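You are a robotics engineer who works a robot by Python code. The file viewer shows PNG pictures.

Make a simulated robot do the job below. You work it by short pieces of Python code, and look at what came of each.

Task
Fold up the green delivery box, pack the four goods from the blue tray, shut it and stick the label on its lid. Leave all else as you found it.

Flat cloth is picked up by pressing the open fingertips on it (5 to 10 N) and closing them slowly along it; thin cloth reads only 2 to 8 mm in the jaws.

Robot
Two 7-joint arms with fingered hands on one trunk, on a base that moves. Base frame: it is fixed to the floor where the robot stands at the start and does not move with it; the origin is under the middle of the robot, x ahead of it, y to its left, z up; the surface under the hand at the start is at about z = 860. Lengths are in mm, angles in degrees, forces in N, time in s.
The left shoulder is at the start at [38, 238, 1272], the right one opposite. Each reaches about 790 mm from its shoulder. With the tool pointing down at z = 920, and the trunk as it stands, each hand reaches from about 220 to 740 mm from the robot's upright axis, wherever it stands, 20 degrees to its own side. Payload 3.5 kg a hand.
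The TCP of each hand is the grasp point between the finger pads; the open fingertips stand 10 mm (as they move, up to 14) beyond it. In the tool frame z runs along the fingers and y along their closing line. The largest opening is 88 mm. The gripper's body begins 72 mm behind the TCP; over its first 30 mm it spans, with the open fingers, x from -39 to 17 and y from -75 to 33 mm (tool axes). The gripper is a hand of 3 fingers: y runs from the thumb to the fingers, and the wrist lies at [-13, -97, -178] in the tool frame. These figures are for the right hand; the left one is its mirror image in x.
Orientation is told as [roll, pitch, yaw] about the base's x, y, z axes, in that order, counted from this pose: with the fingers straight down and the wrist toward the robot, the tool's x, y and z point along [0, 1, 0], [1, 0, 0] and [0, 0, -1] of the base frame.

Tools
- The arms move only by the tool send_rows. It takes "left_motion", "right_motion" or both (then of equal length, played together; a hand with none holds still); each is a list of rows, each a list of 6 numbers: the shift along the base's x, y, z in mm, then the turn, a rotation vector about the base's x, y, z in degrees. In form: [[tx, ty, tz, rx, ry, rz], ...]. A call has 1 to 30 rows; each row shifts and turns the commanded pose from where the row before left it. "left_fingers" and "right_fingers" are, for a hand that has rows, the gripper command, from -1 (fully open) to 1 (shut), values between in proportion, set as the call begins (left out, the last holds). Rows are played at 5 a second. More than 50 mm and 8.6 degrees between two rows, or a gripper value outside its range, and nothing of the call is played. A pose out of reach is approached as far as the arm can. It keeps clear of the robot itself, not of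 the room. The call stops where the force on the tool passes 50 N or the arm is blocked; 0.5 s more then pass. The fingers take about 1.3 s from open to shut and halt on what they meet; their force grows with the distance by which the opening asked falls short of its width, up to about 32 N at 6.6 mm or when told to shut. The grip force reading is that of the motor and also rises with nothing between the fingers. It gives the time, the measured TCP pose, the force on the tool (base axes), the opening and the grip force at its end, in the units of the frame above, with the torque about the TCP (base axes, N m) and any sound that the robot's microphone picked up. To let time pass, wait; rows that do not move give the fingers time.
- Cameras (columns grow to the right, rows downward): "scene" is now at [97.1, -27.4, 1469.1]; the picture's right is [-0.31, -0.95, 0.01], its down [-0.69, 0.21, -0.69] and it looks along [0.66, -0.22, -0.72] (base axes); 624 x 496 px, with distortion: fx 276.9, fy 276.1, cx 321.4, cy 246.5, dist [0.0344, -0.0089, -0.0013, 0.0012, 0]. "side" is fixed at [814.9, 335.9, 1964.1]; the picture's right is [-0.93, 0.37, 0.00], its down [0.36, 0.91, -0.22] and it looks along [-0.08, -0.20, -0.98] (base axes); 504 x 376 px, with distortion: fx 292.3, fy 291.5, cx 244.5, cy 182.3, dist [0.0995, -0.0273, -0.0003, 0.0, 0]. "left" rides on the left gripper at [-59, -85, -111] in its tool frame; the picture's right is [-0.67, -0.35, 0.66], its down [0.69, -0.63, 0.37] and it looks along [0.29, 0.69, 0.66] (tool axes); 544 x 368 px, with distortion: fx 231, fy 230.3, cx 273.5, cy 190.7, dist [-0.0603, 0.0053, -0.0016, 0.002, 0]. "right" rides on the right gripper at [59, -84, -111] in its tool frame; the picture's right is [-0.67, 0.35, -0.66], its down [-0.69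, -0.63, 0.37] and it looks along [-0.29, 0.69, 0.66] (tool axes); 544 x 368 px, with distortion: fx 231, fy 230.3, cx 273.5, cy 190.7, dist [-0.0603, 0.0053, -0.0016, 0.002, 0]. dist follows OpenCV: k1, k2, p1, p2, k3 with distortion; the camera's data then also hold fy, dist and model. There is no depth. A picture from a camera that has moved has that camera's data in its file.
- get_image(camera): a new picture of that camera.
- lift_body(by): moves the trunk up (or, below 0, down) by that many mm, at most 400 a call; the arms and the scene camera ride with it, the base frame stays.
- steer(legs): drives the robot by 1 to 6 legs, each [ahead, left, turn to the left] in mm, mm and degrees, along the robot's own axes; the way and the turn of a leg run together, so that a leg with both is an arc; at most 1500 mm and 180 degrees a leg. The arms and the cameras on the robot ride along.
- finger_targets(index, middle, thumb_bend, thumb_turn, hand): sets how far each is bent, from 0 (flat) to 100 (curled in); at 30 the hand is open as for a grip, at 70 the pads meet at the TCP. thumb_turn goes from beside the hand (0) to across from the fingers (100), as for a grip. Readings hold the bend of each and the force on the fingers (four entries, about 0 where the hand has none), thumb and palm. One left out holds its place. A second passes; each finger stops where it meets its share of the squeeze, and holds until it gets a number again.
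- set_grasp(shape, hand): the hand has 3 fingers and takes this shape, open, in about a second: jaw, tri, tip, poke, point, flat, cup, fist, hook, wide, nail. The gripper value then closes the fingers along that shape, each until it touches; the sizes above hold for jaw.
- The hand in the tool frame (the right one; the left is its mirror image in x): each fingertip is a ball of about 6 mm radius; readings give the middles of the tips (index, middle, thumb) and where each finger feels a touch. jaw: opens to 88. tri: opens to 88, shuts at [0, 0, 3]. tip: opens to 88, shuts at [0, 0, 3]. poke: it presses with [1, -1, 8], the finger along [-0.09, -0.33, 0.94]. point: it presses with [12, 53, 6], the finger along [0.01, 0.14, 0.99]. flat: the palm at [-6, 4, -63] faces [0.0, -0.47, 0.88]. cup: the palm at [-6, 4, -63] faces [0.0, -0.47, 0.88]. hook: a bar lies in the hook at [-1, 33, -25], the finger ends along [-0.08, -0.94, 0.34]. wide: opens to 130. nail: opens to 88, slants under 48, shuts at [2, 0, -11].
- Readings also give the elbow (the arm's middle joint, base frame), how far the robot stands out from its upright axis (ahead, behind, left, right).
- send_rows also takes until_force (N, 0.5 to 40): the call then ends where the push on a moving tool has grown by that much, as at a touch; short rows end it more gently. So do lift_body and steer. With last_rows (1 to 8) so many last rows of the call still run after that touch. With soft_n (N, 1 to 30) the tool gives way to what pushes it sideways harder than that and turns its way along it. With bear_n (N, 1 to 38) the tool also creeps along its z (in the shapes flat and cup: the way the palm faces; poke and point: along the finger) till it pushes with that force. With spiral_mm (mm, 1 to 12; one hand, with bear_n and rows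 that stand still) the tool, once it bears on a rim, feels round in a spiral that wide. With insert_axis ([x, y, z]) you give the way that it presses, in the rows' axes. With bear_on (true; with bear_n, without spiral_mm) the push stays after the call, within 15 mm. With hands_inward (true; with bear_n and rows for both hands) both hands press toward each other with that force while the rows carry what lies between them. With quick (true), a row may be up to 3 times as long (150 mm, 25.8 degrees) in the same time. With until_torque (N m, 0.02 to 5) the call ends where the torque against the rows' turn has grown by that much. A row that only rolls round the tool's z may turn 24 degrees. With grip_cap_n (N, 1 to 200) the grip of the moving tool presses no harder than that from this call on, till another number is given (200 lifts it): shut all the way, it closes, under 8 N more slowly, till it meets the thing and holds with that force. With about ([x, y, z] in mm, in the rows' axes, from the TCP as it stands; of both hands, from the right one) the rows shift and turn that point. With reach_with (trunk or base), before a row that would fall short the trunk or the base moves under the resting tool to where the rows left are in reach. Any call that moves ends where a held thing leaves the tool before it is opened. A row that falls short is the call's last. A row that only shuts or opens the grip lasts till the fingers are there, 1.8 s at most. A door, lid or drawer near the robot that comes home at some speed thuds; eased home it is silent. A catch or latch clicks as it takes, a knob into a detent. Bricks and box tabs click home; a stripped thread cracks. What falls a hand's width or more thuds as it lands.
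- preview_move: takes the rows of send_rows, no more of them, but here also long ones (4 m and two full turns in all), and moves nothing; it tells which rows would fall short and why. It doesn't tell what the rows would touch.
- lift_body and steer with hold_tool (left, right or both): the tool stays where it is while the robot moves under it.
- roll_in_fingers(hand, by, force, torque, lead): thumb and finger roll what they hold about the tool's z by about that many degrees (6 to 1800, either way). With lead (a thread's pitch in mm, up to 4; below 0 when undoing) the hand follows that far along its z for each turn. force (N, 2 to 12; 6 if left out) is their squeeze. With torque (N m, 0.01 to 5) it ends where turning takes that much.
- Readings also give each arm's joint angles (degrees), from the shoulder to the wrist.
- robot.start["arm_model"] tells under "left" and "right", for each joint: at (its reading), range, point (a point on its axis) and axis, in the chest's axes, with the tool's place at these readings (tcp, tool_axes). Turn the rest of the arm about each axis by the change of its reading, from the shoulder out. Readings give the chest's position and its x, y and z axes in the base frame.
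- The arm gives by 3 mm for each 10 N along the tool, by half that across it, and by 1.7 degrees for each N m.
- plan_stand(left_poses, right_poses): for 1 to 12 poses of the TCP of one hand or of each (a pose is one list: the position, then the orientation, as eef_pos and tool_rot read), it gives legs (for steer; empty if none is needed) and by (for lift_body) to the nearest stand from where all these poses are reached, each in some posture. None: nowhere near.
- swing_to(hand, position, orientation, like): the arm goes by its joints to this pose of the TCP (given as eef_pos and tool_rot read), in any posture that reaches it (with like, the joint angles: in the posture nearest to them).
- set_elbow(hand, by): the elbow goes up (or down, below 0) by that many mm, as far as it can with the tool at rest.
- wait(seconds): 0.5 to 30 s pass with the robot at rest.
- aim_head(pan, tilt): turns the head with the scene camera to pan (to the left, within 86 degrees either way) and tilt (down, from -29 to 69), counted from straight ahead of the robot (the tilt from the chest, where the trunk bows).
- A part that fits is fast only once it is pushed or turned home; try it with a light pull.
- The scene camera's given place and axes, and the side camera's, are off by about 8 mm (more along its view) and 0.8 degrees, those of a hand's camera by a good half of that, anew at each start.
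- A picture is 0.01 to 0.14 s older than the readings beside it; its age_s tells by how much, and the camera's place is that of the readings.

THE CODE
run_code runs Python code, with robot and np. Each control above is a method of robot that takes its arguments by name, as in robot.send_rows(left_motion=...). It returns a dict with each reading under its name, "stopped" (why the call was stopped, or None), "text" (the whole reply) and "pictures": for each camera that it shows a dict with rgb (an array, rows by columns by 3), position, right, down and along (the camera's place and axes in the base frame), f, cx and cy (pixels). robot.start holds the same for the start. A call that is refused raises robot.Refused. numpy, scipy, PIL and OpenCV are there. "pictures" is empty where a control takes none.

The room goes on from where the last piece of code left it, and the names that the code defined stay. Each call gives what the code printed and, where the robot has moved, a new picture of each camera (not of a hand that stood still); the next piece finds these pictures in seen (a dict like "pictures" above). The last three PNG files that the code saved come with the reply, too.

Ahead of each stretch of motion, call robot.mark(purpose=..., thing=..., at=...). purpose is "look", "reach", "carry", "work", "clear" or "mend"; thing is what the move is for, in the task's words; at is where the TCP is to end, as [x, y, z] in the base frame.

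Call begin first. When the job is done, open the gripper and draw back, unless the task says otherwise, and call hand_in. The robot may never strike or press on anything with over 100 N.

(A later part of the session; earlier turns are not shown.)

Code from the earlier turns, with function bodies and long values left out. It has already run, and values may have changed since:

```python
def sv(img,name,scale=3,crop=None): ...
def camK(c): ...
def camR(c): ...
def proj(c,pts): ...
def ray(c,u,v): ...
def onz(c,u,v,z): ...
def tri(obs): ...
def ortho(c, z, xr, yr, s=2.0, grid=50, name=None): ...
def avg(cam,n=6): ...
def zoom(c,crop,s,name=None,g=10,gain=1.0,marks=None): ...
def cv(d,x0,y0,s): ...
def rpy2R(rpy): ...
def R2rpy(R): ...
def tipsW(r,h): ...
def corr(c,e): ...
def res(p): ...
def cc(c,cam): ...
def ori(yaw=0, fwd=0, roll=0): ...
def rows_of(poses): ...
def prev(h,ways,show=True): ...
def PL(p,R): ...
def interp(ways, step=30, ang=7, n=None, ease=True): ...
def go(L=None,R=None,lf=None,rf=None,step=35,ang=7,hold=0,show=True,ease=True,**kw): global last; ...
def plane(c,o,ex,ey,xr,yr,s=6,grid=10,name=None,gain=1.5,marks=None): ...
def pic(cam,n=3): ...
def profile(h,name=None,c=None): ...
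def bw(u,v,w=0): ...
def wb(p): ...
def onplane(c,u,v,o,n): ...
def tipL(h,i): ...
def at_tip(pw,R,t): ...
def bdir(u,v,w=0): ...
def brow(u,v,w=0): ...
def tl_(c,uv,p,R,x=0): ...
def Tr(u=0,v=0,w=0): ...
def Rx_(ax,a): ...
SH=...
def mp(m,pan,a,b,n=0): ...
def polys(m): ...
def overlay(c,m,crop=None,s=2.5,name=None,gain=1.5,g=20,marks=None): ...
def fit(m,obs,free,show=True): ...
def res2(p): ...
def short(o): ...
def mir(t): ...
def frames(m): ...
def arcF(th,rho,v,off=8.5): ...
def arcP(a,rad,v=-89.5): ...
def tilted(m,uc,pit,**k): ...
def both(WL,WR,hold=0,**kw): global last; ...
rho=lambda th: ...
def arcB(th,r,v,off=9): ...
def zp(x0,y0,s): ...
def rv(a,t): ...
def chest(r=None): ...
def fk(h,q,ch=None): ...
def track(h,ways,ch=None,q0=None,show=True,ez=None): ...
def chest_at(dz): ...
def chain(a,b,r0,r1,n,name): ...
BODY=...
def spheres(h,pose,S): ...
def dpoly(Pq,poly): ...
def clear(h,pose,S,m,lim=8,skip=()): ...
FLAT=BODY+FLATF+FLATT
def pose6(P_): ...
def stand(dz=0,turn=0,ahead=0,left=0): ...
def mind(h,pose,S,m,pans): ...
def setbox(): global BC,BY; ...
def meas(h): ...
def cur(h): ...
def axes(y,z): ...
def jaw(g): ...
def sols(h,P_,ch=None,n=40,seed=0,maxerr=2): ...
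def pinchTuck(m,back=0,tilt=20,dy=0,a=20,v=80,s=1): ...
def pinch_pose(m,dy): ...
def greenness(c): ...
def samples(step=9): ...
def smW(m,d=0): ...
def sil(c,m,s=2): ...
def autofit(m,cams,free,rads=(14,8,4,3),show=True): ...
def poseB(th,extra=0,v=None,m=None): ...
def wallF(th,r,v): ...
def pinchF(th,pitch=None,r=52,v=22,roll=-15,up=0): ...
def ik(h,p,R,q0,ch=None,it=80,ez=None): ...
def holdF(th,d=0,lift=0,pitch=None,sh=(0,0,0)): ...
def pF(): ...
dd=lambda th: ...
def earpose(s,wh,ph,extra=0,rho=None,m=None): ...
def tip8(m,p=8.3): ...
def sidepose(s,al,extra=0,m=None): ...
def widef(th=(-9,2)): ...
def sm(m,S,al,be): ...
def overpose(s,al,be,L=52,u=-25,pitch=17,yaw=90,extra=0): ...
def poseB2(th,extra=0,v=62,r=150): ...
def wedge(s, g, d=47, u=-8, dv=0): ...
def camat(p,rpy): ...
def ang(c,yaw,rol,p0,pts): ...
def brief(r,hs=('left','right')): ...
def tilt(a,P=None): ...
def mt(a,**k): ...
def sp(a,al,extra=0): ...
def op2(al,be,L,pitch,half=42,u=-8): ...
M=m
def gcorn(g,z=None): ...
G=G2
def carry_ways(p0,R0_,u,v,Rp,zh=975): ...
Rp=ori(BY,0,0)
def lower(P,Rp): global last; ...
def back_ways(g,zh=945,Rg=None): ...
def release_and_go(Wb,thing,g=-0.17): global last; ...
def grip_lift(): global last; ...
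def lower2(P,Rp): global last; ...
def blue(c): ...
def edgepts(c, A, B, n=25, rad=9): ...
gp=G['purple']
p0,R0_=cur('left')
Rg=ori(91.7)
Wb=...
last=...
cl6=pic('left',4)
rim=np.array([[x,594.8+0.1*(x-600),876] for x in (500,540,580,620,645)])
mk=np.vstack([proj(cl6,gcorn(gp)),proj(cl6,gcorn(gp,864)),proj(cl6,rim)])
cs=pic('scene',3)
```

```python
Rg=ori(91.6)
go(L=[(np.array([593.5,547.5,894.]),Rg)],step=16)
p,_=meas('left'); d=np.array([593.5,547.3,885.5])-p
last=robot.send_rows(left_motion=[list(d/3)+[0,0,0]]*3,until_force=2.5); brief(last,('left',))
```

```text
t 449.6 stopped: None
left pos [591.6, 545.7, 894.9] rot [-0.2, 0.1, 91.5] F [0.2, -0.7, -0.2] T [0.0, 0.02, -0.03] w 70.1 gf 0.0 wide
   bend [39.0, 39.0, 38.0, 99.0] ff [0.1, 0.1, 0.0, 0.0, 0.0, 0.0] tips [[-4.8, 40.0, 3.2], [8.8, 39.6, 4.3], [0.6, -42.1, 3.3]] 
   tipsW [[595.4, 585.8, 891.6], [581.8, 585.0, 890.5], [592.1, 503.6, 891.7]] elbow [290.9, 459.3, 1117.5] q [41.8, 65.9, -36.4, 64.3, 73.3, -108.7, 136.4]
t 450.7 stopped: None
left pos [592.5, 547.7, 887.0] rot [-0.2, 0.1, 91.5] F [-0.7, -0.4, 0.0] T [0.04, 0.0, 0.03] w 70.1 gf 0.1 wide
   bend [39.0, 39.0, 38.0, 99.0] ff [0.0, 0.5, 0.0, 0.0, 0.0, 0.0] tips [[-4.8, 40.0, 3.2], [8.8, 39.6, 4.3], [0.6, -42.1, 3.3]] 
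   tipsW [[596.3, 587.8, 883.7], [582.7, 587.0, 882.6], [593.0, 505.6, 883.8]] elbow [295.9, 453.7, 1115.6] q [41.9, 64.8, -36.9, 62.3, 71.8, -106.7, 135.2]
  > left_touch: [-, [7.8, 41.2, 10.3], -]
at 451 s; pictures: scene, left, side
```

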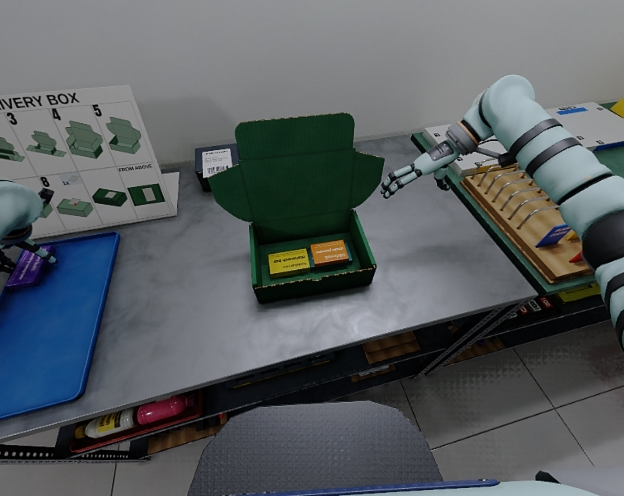

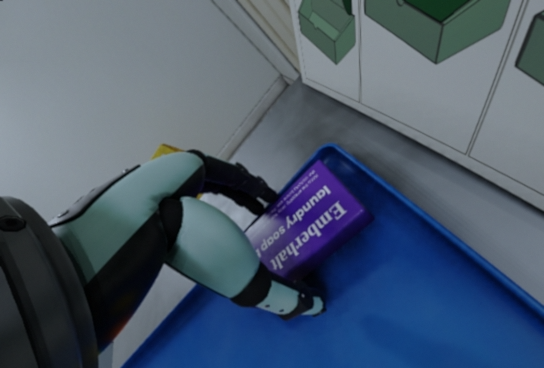

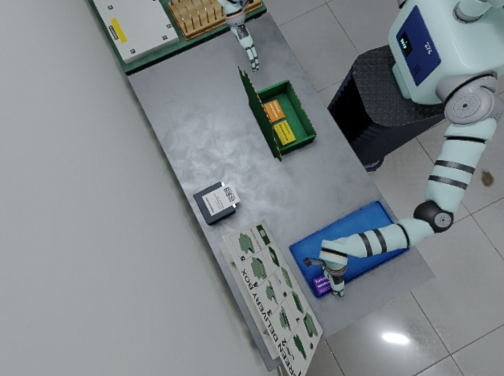

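```python
robot.mark(purpose='work',thing='purple carton',at=[592.5,530,876])
last=robot.send_rows(left_motion=[[0,-2,0,0,0,0],[0,-3,-0.7,0,0,0],[0,-4,-1.5,0,0,0],[0,-4,-2.3,0,0,0],[0,-3,-3,0,0,0],[0,-1.5,-2.8,0,0,0],[0.]*6],until_force=6); brief(last,('left',))
```

```text
t 452.4 stopped: None
left pos [592.4, 531.4, 875.1] rot [-0.2, 0.1, 91.5] F [0.4, 0.0, -0.2] T [0.04, 0.03, 0.04] w 69.9 gf 0.1 wide
   bend [39.0, 39.0, 38.0, 99.0] ff [0.1, 0.1, 0.0, 0.0, 0.0, 0.0] tips [[-4.8, 40.0, 3.2], [8.8, 39.6, 4.3], [0.6, -42.1, 3.3]] 
   tipsW [[596.2, 571.5, 871.8], [582.6, 570.7, 870.7], [592.9, 489.3, 871.9]] elbow [299.0, 449.9, 1109.4] q [41.5, 63.3, -37.3, 64.1, 71.6, -108.3, 138.6]
at 452 s; pictures: scene, left, side
```

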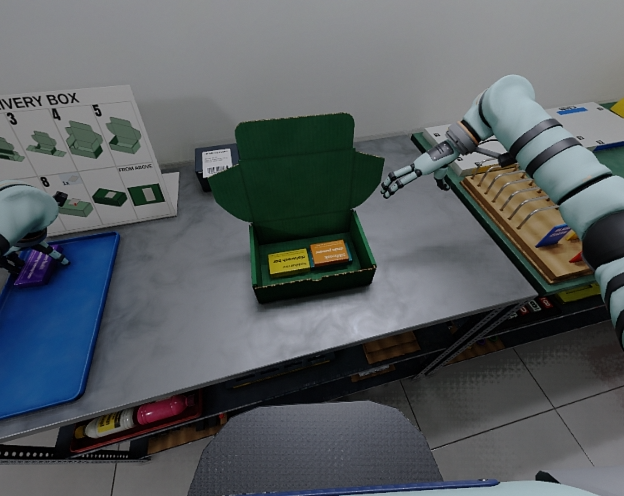

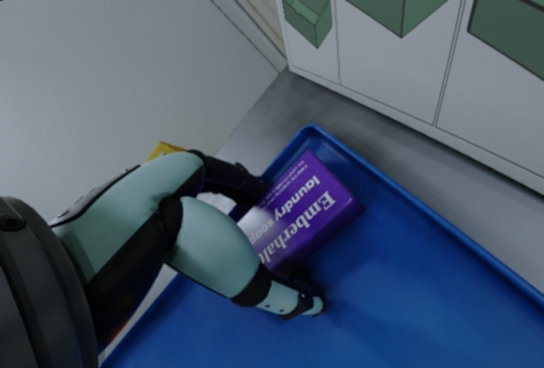

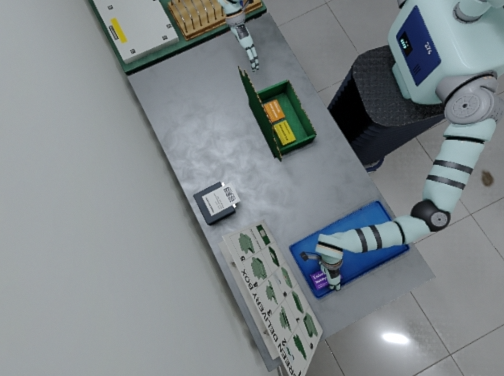

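```python
p0,R0_=cur('left')
robot.mark(purpose='carry',thing='purple carton',at=bw(5,46,33).tolist())
W=[(p0+[0,0,25],R0_),(np.r_[p0[:2]+[-12,-40],935],ori(82)),(np.array([535,340,962.]),ori(42)),(np.r_[bw(-5,215)[:2],972],ori(14)),(np.r_[bw(1,70)[:2],972],Rp),(np.r_[bw(5,46)[:2],952],Rp)]
print(short(prev('left',W+[(bw(5,46,33),Rp)],False)))
zg,ok=grip_lift()
if ok: go(L=W[1:],step=42,ang=8)
```

```text
every row is in reach
t 453.9 stopped: None
left pos [592.4, 531.2, 874.9] rot [-0.2, 0.1, 91.5] F [0.0, 0.4, -0.3] T [0.0, 0.0, 0.0] w 47.2 gf 12.4 wide
   bend [49.0, 49.0, 49.0, 100.0] ff [4.1, 2.7, 0.1, 0.0, 7.1, 0.0] tips [[-4.8, 30.3, 2.9], [9.7, 30.2, 3.4], [-0.5, -30.5, 2.7]] 
   tipsW [[596.4, 561.6, 872.0], [581.9, 561.1, 871.4], [593.7, 500.7, 872.3]] elbow [299.0, 449.9, 1109.4] q [41.5, 63.3, -37.3, 64.1, 71.6, -108.3, 138.5]
  > left_mean force: [0.09, 0.27, -0.24]
  > left_touch: [[-5.1, 25.6, 3.4], [8.7, 24.1, 2.3], [0.7, -25.5, 2.3]]
  > right_mean force: [-0.13, -0.1, -0.13]
t 455.2 stopped: None
left pos [593.4, 530.7, 900.8] rot [-0.2, 0.1, 91.5] F [-0.3, -0.6, -0.7] T [-0.01, -0.01, -0.02] w 45.8 gf 11.9 wide
   bend [49.0, 49.0, 50.0, 100.0] ff [7.0, 4.8, 0.0, 0.0, 11.8, 0.0] tips [[-4.7, 29.0, 2.8], [9.1, 28.9, 3.3], [-0.4, -31.5, 3.4]] 
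   tipsW [[597.3, 559.8, 898.0], [583.6, 559.3, 897.4], [594.6, 499.2, 897.5]] elbow [294.3, 455.9, 1115.3] q [42.0, 65.4, -35.8, 67.1, 74.8, -112.7, 140.0]
  > left_touch: [[-5.0, 25.2, 2.1], [9.1, 25.0, 4.0], [0.5, -26.9, 2.5]]
at 455 s; pictures: scene, left, side
```

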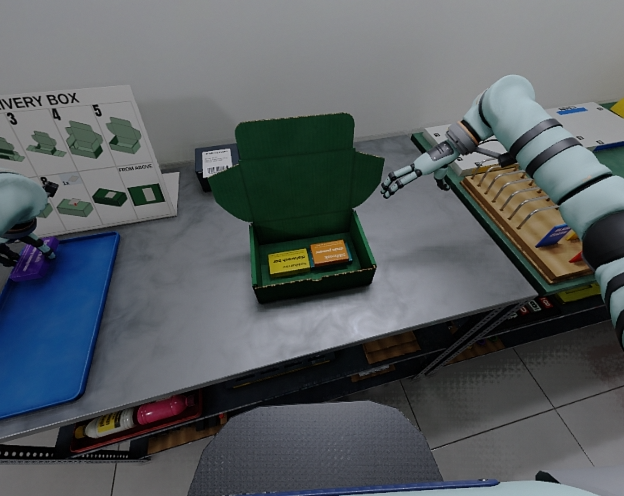

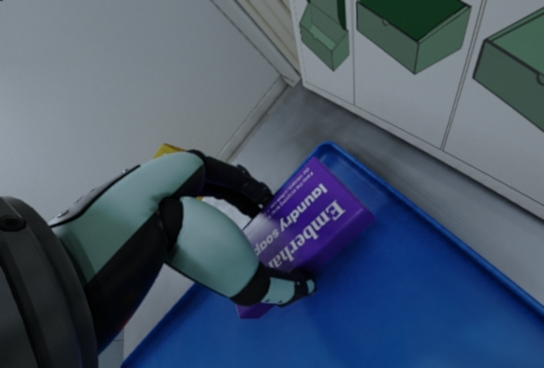

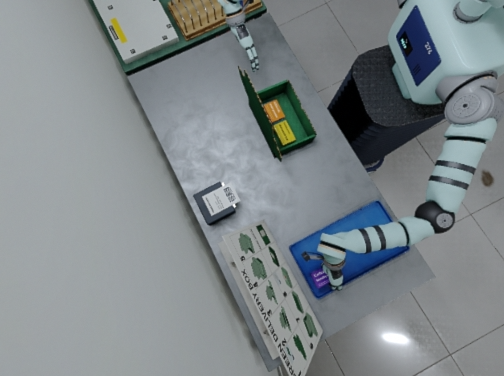

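```python
go(L=W[1:],step=42,ang=8)
cl5=pic('left',3); p,R=meas('left')
overlay(cl5,M,(140,0,544,368),2.5,'a.png',2.0,marks=proj(cl5,gcorn(dict(G['purple'],c=p+[0,0,5],yaw=last['left_tool_rot'][2],W=50))))
```

```text
t 459.8 stopped: None
left pos [512.1, -7.9, 951.0] rot [-0.2, -0.1, 2.1] F [-0.1, -1.2, -1.0] T [0.01, 0.02, -0.01] w 45.5 gf 12.0 wide
   bend [49.0, 49.0, 50.0, 100.0] ff [7.1, 4.5, 0.0, 0.1, 11.7, 0.1] tips [[-4.7, 29.0, 2.8], [9.1, 28.9, 3.3], [0.1, -31.3, 2.2]] 
   tipsW [[541.3, -11.5, 948.3], [540.7, 2.2, 947.7], [480.8, -9.0, 948.7]] elbow [380.7, 279.9, 1071.0] q [59.9, 30.6, -56.5, 111.7, 72.7, -127.9, 127.8]
  > left_touch: [[-5.5, 24.4, 3.1], [8.8, 25.3, 3.2], [0.4, -26.9, 1.5]]
at 460 s; pictures: scene, left, side, a.png
```

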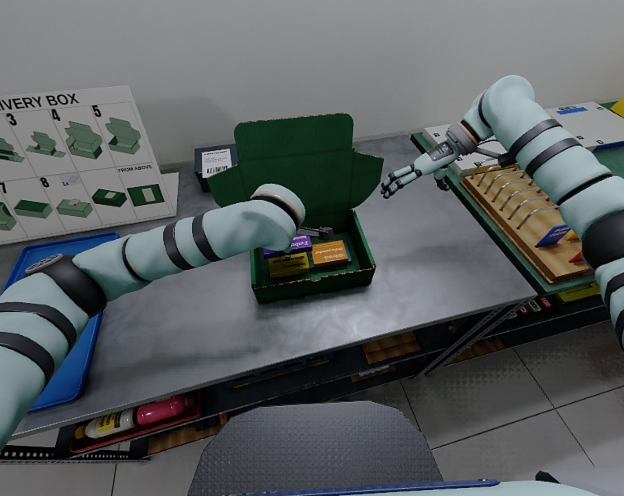

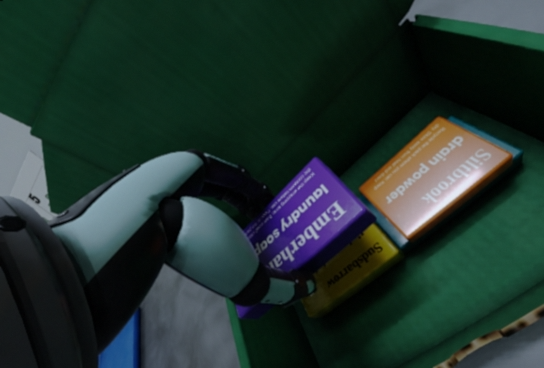

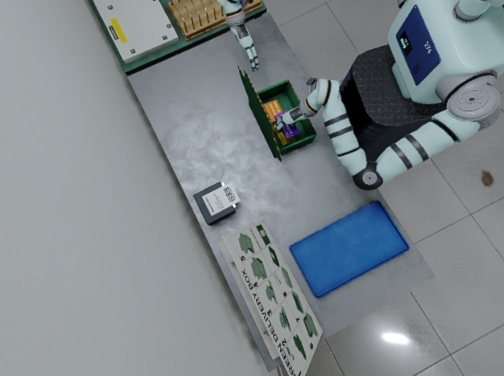

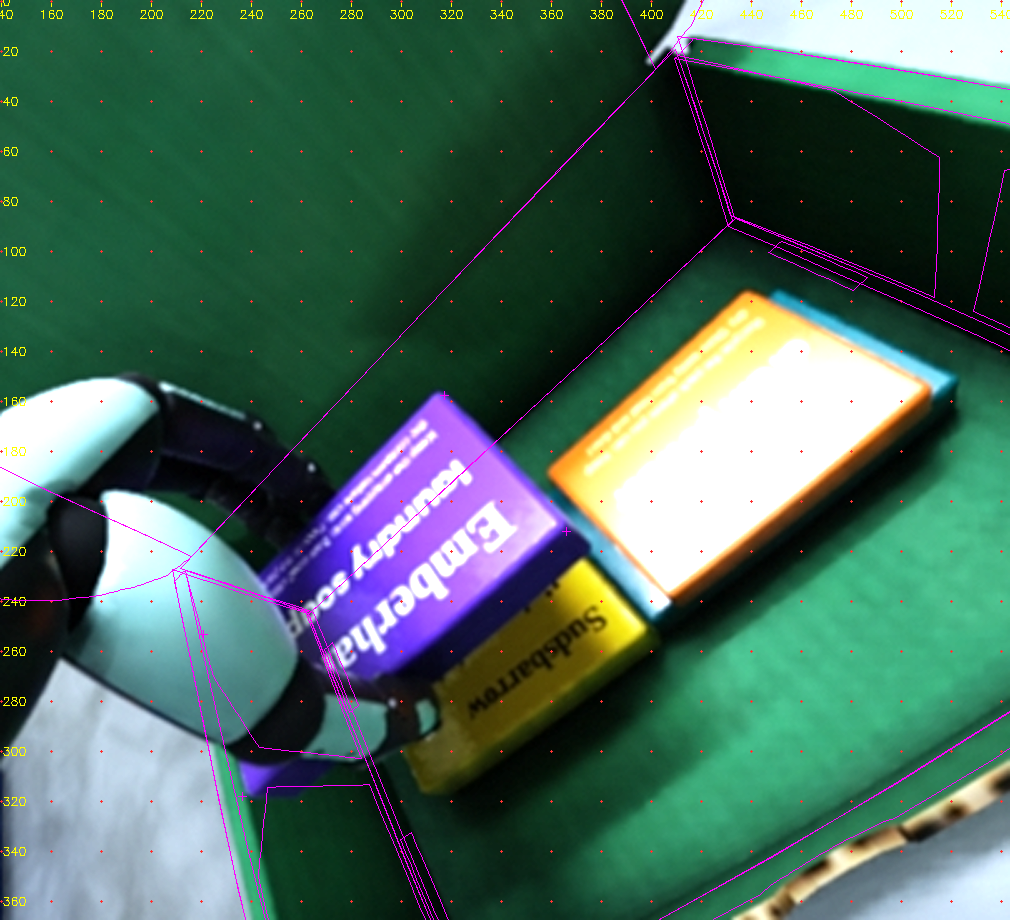

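```python
ok=lower2(np.array([514.0,-8.0,891.0]),Rp)
```

```text
t 460.8 stopped: None
left pos [515.0, -9.3, 896.2] rot [0.4, 0.1, 1.7] F [0.0, 0.2, -0.2] T [-0.04, -0.01, 0.0] w 45.5 gf 11.8 wide
   bend [49.0, 49.0, 50.0, 100.0] ff [7.1, 4.6, 0.0, 0.0, 11.7, 0.0] tips [[-4.7, 29.0, 2.8], [9.1, 28.9, 3.3], [0.1, -31.4, 3.6]] 
   tipsW [[544.1, -13.1, 893.3], [543.6, 0.7, 892.9], [483.6, -10.1, 892.7]] elbow [367.1, 282.7, 1046.0] q [55.6, 29.2, -60.7, 106.9, 61.2, -117.6, 122.0]
  > left_touch: [[-5.3, 24.5, 3.0], [9.4, 25.0, 3.0], [-0.6, -26.1, 3.7]]
t 461.9 stopped: stopped in row 3 (left hand): the force on the tool changed by as much as was asked; the commanded pose now lies on the row's line, as far along as the tool got
left pos [514.9, -9.4, 894.5] rot [0.3, 0.0, 1.7] F [-0.9, 0.8, -0.9] T [-0.01, 0.02, 0.03] w 45.2 gf 11.8 wide
   bend [49.0, 49.0, 50.0, 100.0] ff [6.9, 4.7, 0.0, 0.0, 11.6, 0.1] tips [[-4.7, 29.0, 2.8], [9.1, 28.9, 3.3], [0.1, -31.4, 3.6]] 
   tipsW [[544.0, -13.2, 891.7], [543.5, 0.6, 891.2], [483.5, -10.2, 890.9]] elbow [362.9, 284.7, 1044.2] q [55.4, 29.3, -60.8, 106.7, 60.7, -117.1, 121.6]
  > left_touch: [[-5.2, 24.6, 3.5], [8.2, 24.9, 3.0], [-0.5, -26.4, 2.8]]
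at 462 s; pictures: scene, left, side
```

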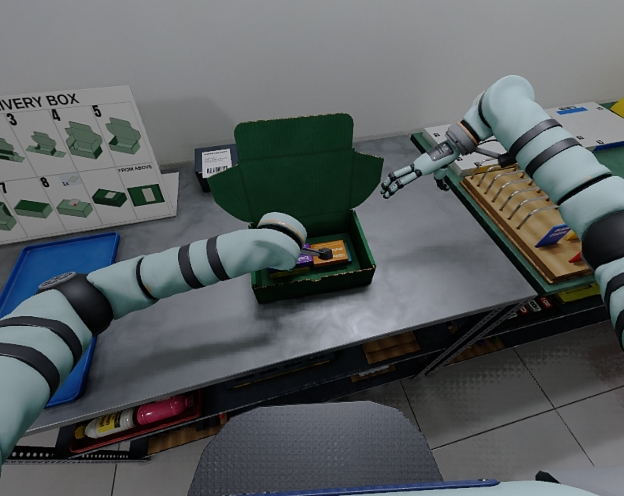

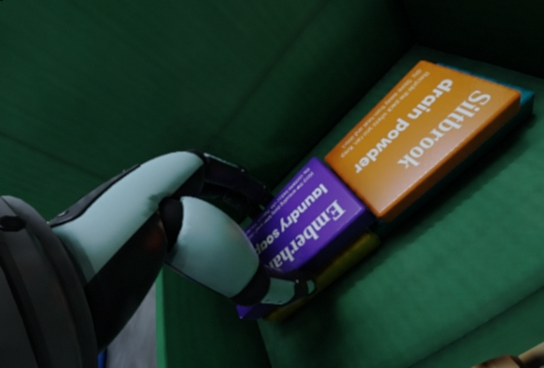

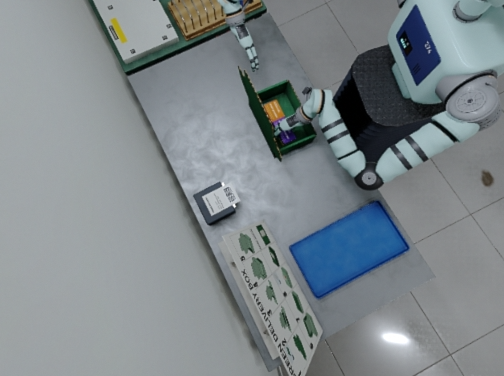

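```python
SY,SZ=0.883,0.47
def sn(s,n,x=-8): return np.array([x,4+SY*s-SZ*n,-63+SZ*s+SY*n])
def ppose(h,P,sd,nd,s,n=0,x=-8):
    sd=np.array(sd,float); sd/=np.linalg.norm(sd); nd=np.array(nd,float); nd-=sd*(nd@sd); nd/=np.linalg.norm(nd)
    y=SY*sd-SZ*nd; z=SZ*sd+SY*nd; y/=np.linalg.norm(y); z/=np.linalg.norm(z); R=np.c_[np.cross(y,z),y,z]
    t=sn(s,n,x)*([-1,1,1] if h=='left' else 1)
    return np.array(P,float)-R@t,R
def mkhook(tipI=(5,27,-11),tipM=(-9,29,-9)):
    S=list(BODY)
    S+=chain(tipI,(7,44,-17),6.5,7,3,'index')+chain((7,44,-17),(8,50,-39),7,8,3,'index')+chain((8,50,-39),(9,10,-60),8,9,5,'index')
    S+=chain(tipM,(-9,46,-15),6.5,7,3,'middle')+chain((-9,46,-15),(-10,53,-38),7,8,3,'middle')+chain((-10,53,-38),(-11,12,-59),8,9,5,'middle')
    return S+[s for s in FLAT if s[2]=='thumb']
HOOK=mkhook()
print([s[2] for s in BODY])
M.update(x=512,y=-54.8,yaw=2.0,B=89,lid=-4,wL=0,wR=3); setbox()
U,V,Wz=bdir(1,0,0),bdir(0,1,0),np.array([0,0,1.])
def mset(**k): m=dict(M); m.update(k); return m
print(list(frames(M)))
for pan,a,b in (('lid',0,0),('lid',152.5,0),('tuck',67,0),('wL',100,66),('wL',66,100),('wR',100,-66)):
    print(pan,a,b,np.round(wb(mp(M,pan,a,b)),1),np.round(wb(mp(mset(lid=30,tuck=90,wL=90,wR=90),pan,a,b)),1))
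print({k:np.round(SH[k]).tolist() for k in ('lid','tuck','wL')})
```

```text
['wrist', 'wrist', 'wrist', 'palm', 'palm', 'palm', 'palm', 'palm', 'palm', 'palm', 'palm', 'palm', 'palm', 'cam']
['base', 'F', 'B', 'lid', 'tuck', 'eFL', 'eBL', 'oL', 'sL', 'iL', 'wL', 'eFR', 'eBR', 'oR', 'sR', 'iR', 'wR']
lid 0 0 [81.   0.  78.8] [81.   0.  78.8]
lid 152.5 0 [ 94.3   0.  230.7] [  7.1   0.  212.2]
tuck 67 0 [100.1  -0.  297.5] [-51.5   0.  179.7]
wL 100 66 [ 89.7 178.  178.4] [-25.2 112.  134.3]
wL 66 100 [ 86.8 212.  144.5] [-38.4 112.   88. ]
wR 100 -66 [  86.3 -177.9  178.7] [ -25.2 -112.   134.3]
{'lid': [[0.0, -112.0], [152.0, -112.0], [152.0, 112.0], [0.0, 112.0]], 'tuck': [[0, -108], [54, -108], [63, -104], [67, -95], [67, 95], [63, 104], [54, 108], [0, 108]], 'wL': [[0.0, 0.0], [2.0, 14.0], [8.0, 25.0], [18.0, 38.0], [32.0, 50.0], [48.0, 59.0], [67.0, 66.0], [122.0, 66.0], [146.0, 0.0]]}
at 462 s; pictures: none, as the robot has not moved
```

```python
def rot_w(vec,deg): return rv(Wz,np.radians(deg))@vec
def tuckpose(tau,phi=-6,v=20,yaw=-12,dn=0,th=None,s=-26):
    m=mset(lid=phi+1,tuck=tau); P=mp(m,'tuck',67,v)
    th=(68+0.42*tau) if th is None else th
    a=np.radians(th+phi+6-90)      # >0: fingers up
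    sd=rot_w(U*np.cos(a)+Wz*np.sin(a),yaw); nd=rot_w(U*np.sin(a)-Wz*np.cos(a),yaw)
    return ppose('left',P+nd*dn,sd,nd,s,3),m
def wingpose(h,om,phi=-5,a=116,pit=-18,dn=0,th=None,s=-30):
    sg=1 if h=='left' else -1; m=mset(lid=phi+1,wL=om,wR=om,tuck=55)
    P=mp(m,'wL' if sg>0 else 'wR',a,sg*66)
    th=np.radians((64+0.34*om) if th is None else th); p=np.radians(pit)
    Uh=U*np.cos(p)+Wz*np.sin(p)
    sd=Uh*np.sin(th)-sg*V*np.cos(th); nd=-Uh*np.cos(th)-sg*V*np.sin(th)
    return ppose(h,P+nd*dn,sd,nd,s,3),m
q=last['left_joint angles']; p0,R0_=cur('left')
A=[(np.r_[p0[:2],945],R0_),(bw(-25,35,200),ori(-8,18)),tuckpose(0,dn=-58,th=92)[0],tuckpose(0,dn=-12)[0]]
for t in (0,20,45,70,100):
    ps,m=tuckpose(t); A.append(ps); print(t,np.round(wb(ps[0])),clear('left',ps,HOOK,m,10))
o=track('left',A)
for h in ('left','right'):
    B=[]
    for om,phi,a,pit in ((0,-5,116,-18),(30,-5,116,-18),(60,-5,116,-18),(92,-5,116,-18),(92,15,116,-5),(92,35,116,8)):
        ps,m=wingpose(h,om,phi,a,pit); B.append(ps); print(h,om,phi,np.round(wb(ps[0])),clear(h,ps,HOOK,m,8))
    if h=='left':
        way=interp([A[-1],wingpose(h,0,dn=-30)[0]],60,20); o2=track(h,way,q0=o[-1][0],show=False); track(h,B,q0=o2[-1][0])
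    else:
        way=interp([cur('right'),wingpose(h,0,dn=-30)[0]],60,20); o2=track(h,way,show=False); track(h,B,q0=o2[-1][0])
```

```text
0 [130.   6. 227.] {'thumb-tuck': -6, 'palm-tuck': -3}
20 [116.   4. 230.] {'palm-tuck': -3, 'thumb-tuck': -5}
45 [101.   2. 225.] {'palm-tuck': -3, 'thumb-tuck': -4}
70 [ 92.  -0. 212.] {'middle-lid': 8, 'index-lid': 3, 'thumb-tuck': -3, 'middle-tuck': 8, 'index-tuck': 3, 'palm-tuck': -2}
100 [ 95.  -2. 192.] {'index-lid': -2, 'middle-lid': 4, 'palm-tuck': -3, 'middle-tuck': 1, 'index-tuck': 1, 'thumb-tuck': -2}
[515  -9 945] q [  59   30  -56  110   71 -127  125] err 0 0.0 elb [ 380  278 1064] wr [ 418   -1 1123]
[ 486  -21 1060] q [  66   32  -54  128   74 -142  133] err 0 0.0 elb [ 398  277 1102] wr [ 342   12 1199]
[ 665  -48 1162] q [ 81  33 -51  94  50 -96  93] err 0 0.0 elb [ 421  257 1179] wr [ 497   -6 1267]
[ 646  -45 1098] q [  81   29  -49   83   73 -104   89] err 0 0.0 elb [ 422  237 1176] wr [ 535  -12 1264]
[ 641  -44 1087] q [  80   29  -50   85   72 -104   90] err 0 0.0 elb [ 421  241 1169] wr [ 530  -11 1253]
[ 628  -46 1090] q [  77   31  -52   95   64 -104   96] err 0 0.0 elb [ 418  255 1158] wr [ 494  -10 1238]
[ 613  -49 1085] q [  73   33  -55  104   51 -104  103] err 0 0.0 elb [ 412  268 1138] wr [ 455   -9 1205]
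[ 604  -52 1072] q [  69   33  -60  109   34 -102  109] err 0 0.0 elb [ 404  275 1116] wr [ 427   -7 1161]
[ 607  -53 1052] q [ 65  32 -68 108  13 -98 116] err 0 0.0 elb [ 395  280 1094] wr [ 415   -7 1099]
left 0 -5 [119. 104. 194.] {'palm-wL': -2}
left 30 -5 [ 98. 101. 193.] {'palm-wL': -2}
left 60 -5 [ 85.  85. 191.] {'index-lid': 6, 'middle-lid': 5, 'index-wL': 8, 'thumb-wL': 8, 'middle-wL': 6, 'palm-wL': -2}
left 92 -5 [ 86.  61. 189.] {'index-lid': -1, 'middle-lid': -1, 'thumb-lid': 0, 'thumb-wL': -3, 'index-wL': -7, 'palm-wL': -7, 'middle-wL': -6}
left 92 15 [ 49.  61. 176.] {'index-lid': -1, 'middle-lid': -1, 'thumb-lid': -1, 'palm-wL': -7, 'middle-wL': -6, 'thumb-wL': -3, 'index-wL': -7}
left 92 35 [ 20.  61. 152.] {'index-lid': -2, 'thumb-lid': -1, 'middle-lid': -4, 'palm-wL': -7, 'index-wL': -7, 'thumb-wL': -4, 'middle-wL': -6}
[ 627   54 1053] q [ 50  62 -56 100  49  -5 130] err 0 0.0 elb [ 324  431 1118] wr [ 519  224 1073]
[ 606   50 1052] q [ 34  50 -33 111  37 -33 141] err 0 0.0 elb [ 287  415 1039] wr [ 471  199 1081]
[ 594   33 1051] q [ 30  39 -29 118  26 -55 151] err 0 0.0 elb [276 375 994] wr [ 436  155 1087]
[ 596    9 1048] q [ 31  26 -30 118  16 -74 158] err 0 0.0 elb [280 316 965] wr [ 419   98 1092]
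[ 558    7 1036] q [ 22  26 -36 121 -11 -61 162] err 0 0.0 elb [234 327 943] wr [ 376   97 1039]
[ 529    6 1012] q [ 12  22 -37 116 -47 -42 170] err 0 0.0 elb [175 316 918] wr [351  96 974]
right 0 -5 [ 119. -104.  194.] {'palm-wR': -2}
right 30 -5 [  98. -101.  193.] {'palm-wR': -2}
right 60 -5 [ 85. -85. 191.] {'index-lid': 6, 'middle-lid': 5, 'index-wR': 8, 'thumb-wR': 8, 'middle-wR': 6, 'palm-wR': -2}
right 92 -5 [ 86. -61. 189.] {'index-lid': -1, 'middle-lid': -1, 'thumb-lid': 0, 'thumb-wR': -3, 'index-wR': -7, 'palm-wR': -7, 'middle-wR': -6}
right 92 15 [ 49. -61. 176.] {'index-lid': -1, 'middle-lid': -1, 'thumb-lid': -1, 'palm-wR': -7, 'middle-wR': -6, 'thumb-wR': -3, 'index-wR': -7}
right 92 35 [ 20. -61. 152.] {'index-lid': -2, 'thumb-lid': -1, 'middle-lid': -4, 'palm-wR': -7, 'index-wR': -7, 'thumb-wR': -4, 'middle-wR': -6}
[ 634 -155 1053] q [ 56  47 -50  75 147 -34  39] err 0 0.0 elb [ 271 -436 1096] wr [ 539 -333 1073]
[ 613 -153 1052] q [ 62  58 -66  93 135  -5  47] err 0 0.0 elb [ 257 -469 1141] wr [ 489 -310 1081]
[ 600 -137 1051] q [ 83  61 -97 105 142  26  39] err 0 0.0 elb [ 281 -459 1222] wr [ 450 -270 1087]
[ 600 -112 1048] q [  93   55 -107  110  153   50   24] err 0 0.0 elb [ 310 -422 1249] wr [ 429 -214 1092]
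[ 563 -114 1036] q [  83   54 -106  115  128   67   20] err 0 0.0 elb [ 302 -436 1202] wr [ 387 -215 1039]
[ 534 -115 1012] q [  72   51 -105  111  103   81   16] err 0 0.0 elb [ 293 -436 1147] wr [ 362 -216  974]
at 462 s; pictures: none, as the robot has not moved
```

```python
robot.mark(purpose='clear',thing='purple carton',at=A[0][0].tolist())
last=robot.send_rows(left_motion=[[0,0,-2,0,0,0]],left_fingers=-0.06); brief(last,('left',))
robot.mark(purpose='reach',thing='tuck flap of the box lid',at=tuckpose(0)[0][0].tolist())
go(L=[A[0],(bw(-5,30,225),ori(-8,22))],step=42,ang=8)
try:
    last=robot.set_grasp(shape='hook',hand='both')
except Exception as e:
    print('refused',e)
    last=robot.set_grasp(shape='hook',hand='left')
brief(last)
```

```text
t 462.5 stopped: None
left pos [514.6, -10.0, 892.5] rot [0.3, 0.0, 1.7] F [0.8, 0.8, 0.9] T [0.0, -0.01, 0.03] w 49.8 gf 0.0 wide
   bend [48.0, 48.0, 47.0, 100.0] ff [0.3, 0.4, 0.1, 0.0, 0.8, 0.1] tips [[-5.6, 30.1, 2.7], [8.3, 30.4, 3.0], [0.3, -33.1, 2.4]] 
   tipsW [[544.9, -14.7, 889.8], [544.7, -0.8, 889.5], [481.5, -10.7, 890.1]] elbow [367.4, 282.8, 1047.6] q [55.3, 29.1, -61.0, 106.4, 60.2, -116.6, 121.4]
  > left_touch: [[-5.5, 25.5, 2.7], [8.7, 24.4, 3.1], [-0.1, -26.8, 3.9]]
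t 464.4 stopped: None
left pos [505.9, -22.3, 1085.6] rot [0.1, -21.8, -8.2] F [0.0, -0.2, 0.2] T [0.0, -0.02, 0.02] w 68.9 gf 0.1 wide
   bend [39.0, 39.0, 38.0, 99.0] ff [0.0, 0.0, 0.0, 0.0, 0.0, 0.0] tips [[-5.5, 39.5, 3.0], [9.9, 40.0, 2.7], [-0.8, -41.9, 3.8]] 
   tipsW [[542.5, -33.1, 1097.5], [545.1, -17.9, 1098.0], [468.7, -17.7, 1066.5]] elbow [399.9, 277.8, 1116.2] q [68.1, 32.5, -52.4, 126.9, 70.7, -138.6, 128.1]
refused no such shape or hand
t 466.0 stopped: None
left pos [505.8, -22.5, 1085.5] rot [0.1, -21.7, -8.2] F [0.4, -0.4, -0.8] T [0.01, -0.02, 0.0] w 40.3 gf 0.2 hook
   bend [56.0, 49.0, 76.0, 14.0] ff [0.1, 0.1, 0.0, 0.0, 0.1, 0.0] tips [[-6.7, 31.2, -13.3], [9.3, 33.9, -6.1], [-40.8, 41.2, -34.9]] 
   tipsW [[528.7, -32.6, 1109.4], [536.1, -17.5, 1103.7], [525.1, -66.6, 1133.1]] elbow [399.9, 277.8, 1116.2] q [68.1, 32.5, -52.4, 126.8, 70.8, -138.7, 128.3]
right pos [556.2, -293.8, 1001.2] rot [-0.7, -5.4, 94.2] F [1.4, -0.9, -0.7] T [0.01, 0.01, -0.06] w 129.1 gf 0.0 wide
   bend [12.0, 15.0, 0.0, 100.0] ff [0.0, 0.1, 0.0, 0.0, 0.0, 0.0] tips [[6.9, 70.9, -11.8], [-8.5, 70.5, -10.7], [0.0, -70.1, -13.2]] 
   tipsW [[544.1, -225.0, 1019.5], [559.5, -224.2, 1018.6], [561.2, -364.7, 1007.7]] elbow [285.6, -432.5, 1132.9] q [63.0, 47.5, -36.0, 61.8, 143.3, -112.9, -41.7]
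at 466 s; pictures: scene, left, side
```

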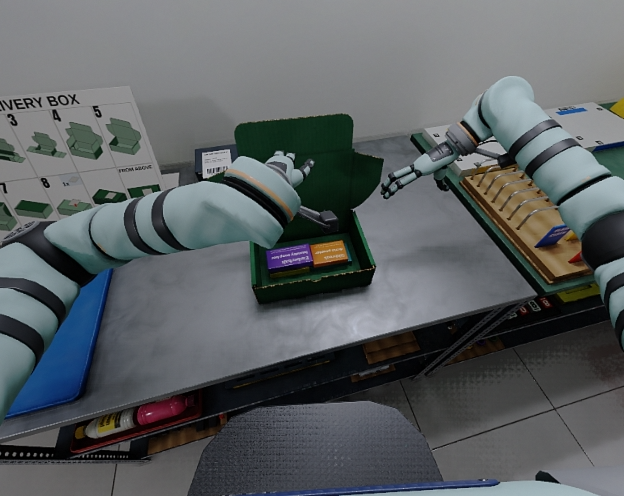

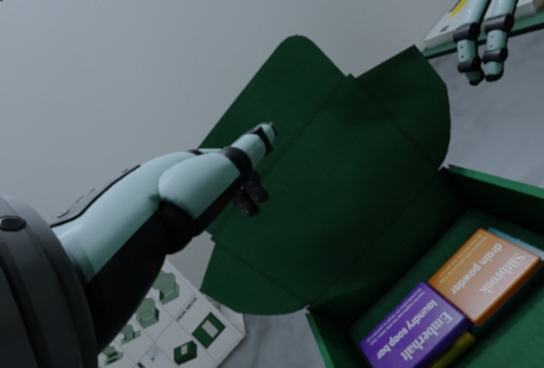

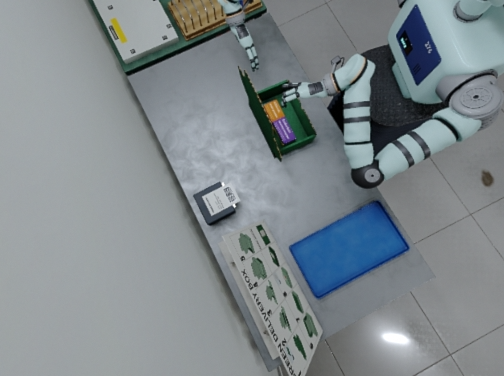

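```python
cr=pic('right',3); cl=pic('left',3); cd=pic('side',4); cs=pic('scene',2)
HOOK=list(BODY)
HOOK+=chain((6.7,31.2,-13.3),(7,46,-21),6.5,7,3,'index')+chain((7,46,-21),(8,48,-42),7,8,3,'index')+chain((8,48,-42),(9,10,-60),8,9,5,'index')
HOOK+=chain((-9.3,33.9,-6.1),(-9,49,-14),6.5,7,3,'middle')+chain((-9,49,-14),(-10,53,-38),7,8,3,'middle')+chain((-10,53,-38),(-11,12,-59),8,9,5,'middle')
HOOK+=chain((40.8,41.2,-34.9),(27,-8,-73),6.5,10,7,'thumb')+chain((27,-8,-73),(14,-35,-92),10,14,3,'thumb')
C_,r_,nm=spheres('left',meas('left'),HOOK)
uv=proj(cr,C_); print(np.round(uv.min(0)),np.round(uv.max(0)))
zoom(cr,(300,0,544,200),4.5,'a.png',20,1.6,uv)
overlay(cl,M,(150,0,544,368),2.6,'b.png',1.8)
M3=autofit(M,[cl,cd,cr],['x','y','yaw','B','lid','wL','wR','tuck'],(8,4,3))
```

```text
[-10000. -10000.] [415.  51.]
{'x': 510.8, 'y': -54.7, 'yaw': 1.0, 'B': 86.8, 'lid': -2.8, 'wL': -1.6, 'wR': -2.1, 'tuck': 3.6} n 597 med 0.8
at 466 s; pictures: a.png, b.png
```

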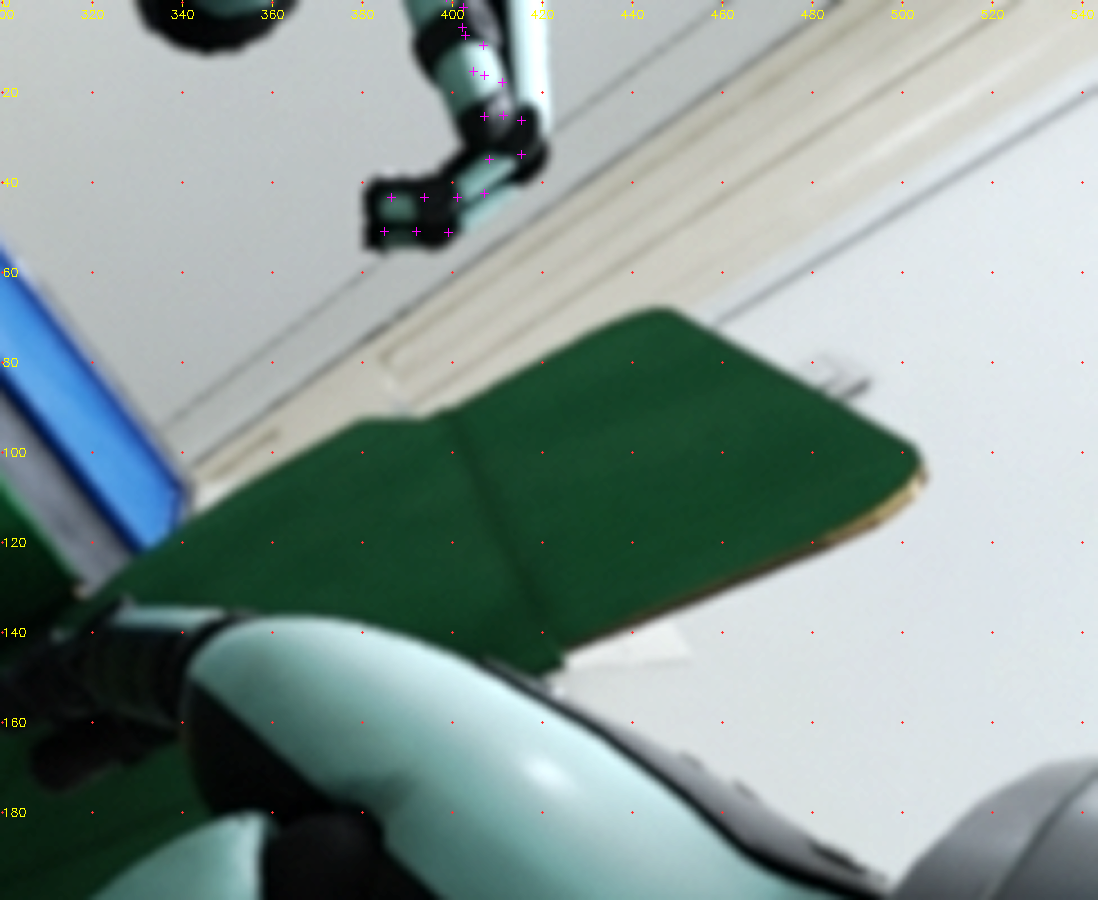

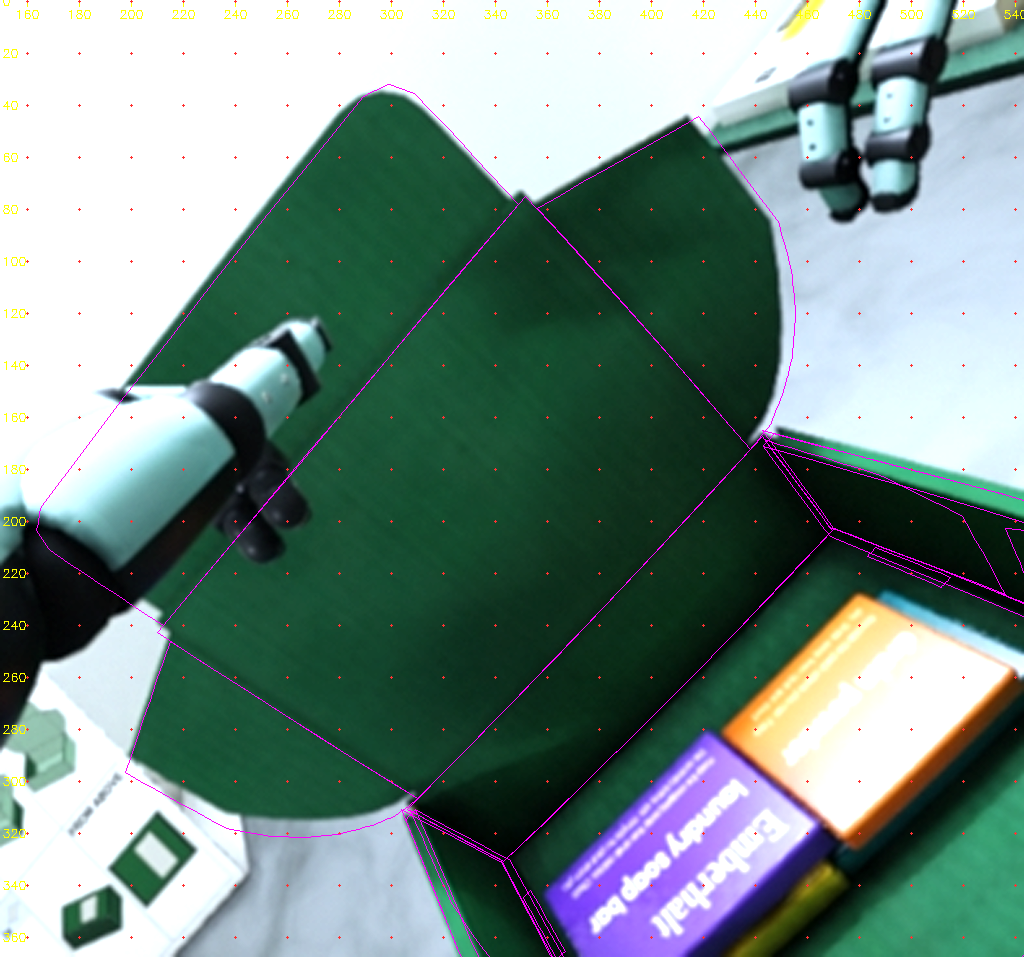

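```python
M.update(x=511,y=-54.7,yaw=1.5,B=88,lid=-3.8,wL=-1,wR=0,tuck=2); setbox()
U,V=bdir(1,0,0),bdir(0,1,0)
def tuckpose(tau,phi=-5.8,v=15,yaw=-6,dn=0,th=None,s=-31,n=4):
    m=mset(lid=phi+2,tuck=tau); P=mp(m,'tuck',66.5,v)
    th=(68+0.40*tau) if th is None else th
    a=np.radians(th+phi+6-90)
    sd=rot_w(U*np.cos(a)+Wz*np.sin(a),yaw); nd=rot_w(U*np.sin(a)-Wz*np.cos(a),yaw)
    return ppose('left',P+nd*dn,sd,nd,s,n),m
W=[(bw(55,18,306),ori(-6,25)),(bw(122,10,312),ori(-5,22)),tuckpose(2,dn=-30,th=72)[0],tuckpose(2,dn=-6)[0]]
for p in interp([cur('left')]+W,15,7): print(np.round(wb(p[0])),clear('left',p,HOOK,M,14))
ARC=[tuckpose(t,phi=-5.8-5*min(1,t/30))[0] for t in (2,10,20,30,45,60,75,90,102)]
print(short(prev('left',W+ARC,False)))
```

```text
[ -4.  32. 226.] {}
[  2.  31. 235.] {}
[  9.  29. 244.] {}
[ 16.  27. 253.] {}
[ 23.  26. 263.] {}
[ 31.  24. 273.] {}
[ 38.  22. 284.] {}
[ 46.  20. 294.] {}
[ 55.  18. 305.] {}
[ 68.  16. 307.] {}
[ 83.  15. 308.] {}
[ 97.  13. 310.] {}
[111.  11. 311.] {}
[123.  10. 310.] {}
[129.   8. 297.] {}
[135.   6. 286.] {}
[140.   5. 274.] {}
[145.   3. 264.] {}
[146.   2. 253.] {}
[142.   3. 242.] {'thumb-tuck': 11}
[137.   3. 232.] {'thumb-tuck': 1, 'palm-tuck': 4}
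every row is in reach
at 466 s; pictures: scene, side
```

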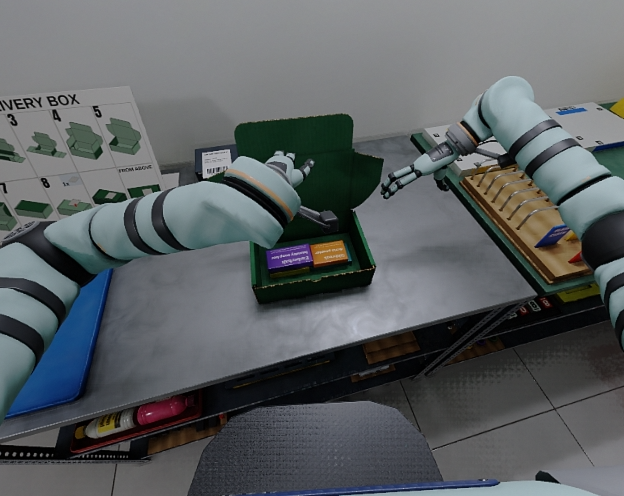

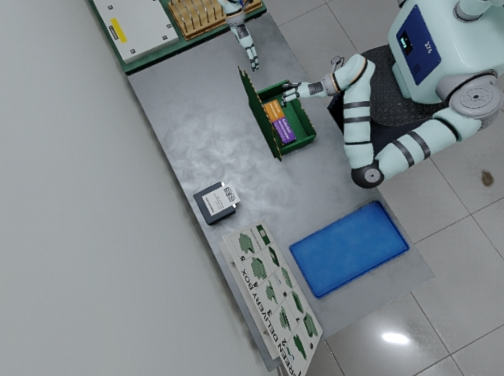

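```python
W[-1]=tuckpose(2,dn=-10)[0]
go(L=W,step=32,ang=7)
d=tuckpose(2,dn=4)[0][0]-cur('left')[0]
last=robot.send_rows(left_motion=[list(d/5)+[0,0,0]]*5,until_force=3); brief(last,('left',)); print(d)
cr=pic('right',2); cd=pic('side',3); cl=pic('left',2)
overlay(cr,M,(280,0,544,260),4,'a.png',1.6); overlay(cl,M,None,2,'b.png',1.8)
```

```text
t 468.5 stopped: None
left pos [650.2, -47.6, 1094.4] rot [-0.2, -7.2, -4.6] F [0.9, -0.1, -0.2] T [-0.02, -0.01, 0.0] w 40.3 gf 0.1 hook
   bend [59.0, 52.0, 76.0, 14.0] ff [0.0, 0.1, 0.1, 0.0, 0.1, 0.0] tips [[-6.7, 28.5, -14.5], [9.1, 30.7, -9.6], [-40.2, 40.0, -35.2]] 
   tipsW [[676.0, -56.3, 1112.4], [680.1, -40.8, 1107.7], [682.1, -90.4, 1134.5]] elbow [418.3, 224.6, 1164.0] q [80.4, 25.6, -46.9, 81.9, 69.8, -110.0, 95.1]
t 470.5 stopped: None
left pos [644.8, -49.4, 1083.9] rot [-0.2, -7.3, -4.6] F [0.7, 0.4, 0.2] T [0.01, 0.02, -0.01] w 40.3 gf 0.1 hook
   bend [59.0, 52.0, 76.0, 14.0] ff [0.0, 0.0, 0.0, 0.0, 0.2, 0.1] tips [[-6.7, 28.5, -14.5], [9.1, 30.7, -9.6], [-40.2, 40.0, -35.2]] 
   tipsW [[670.6, -58.1, 1101.9], [674.7, -42.6, 1097.3], [676.7, -92.2, 1124.0]] elbow [417.0, 225.9, 1160.9] q [79.0, 25.6, -47.6, 83.5, 68.8, -109.9, 96.3]
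[ -5.5   0.  -12.2]
at 471 s; pictures: scene, left, side, a.png, b.png
```

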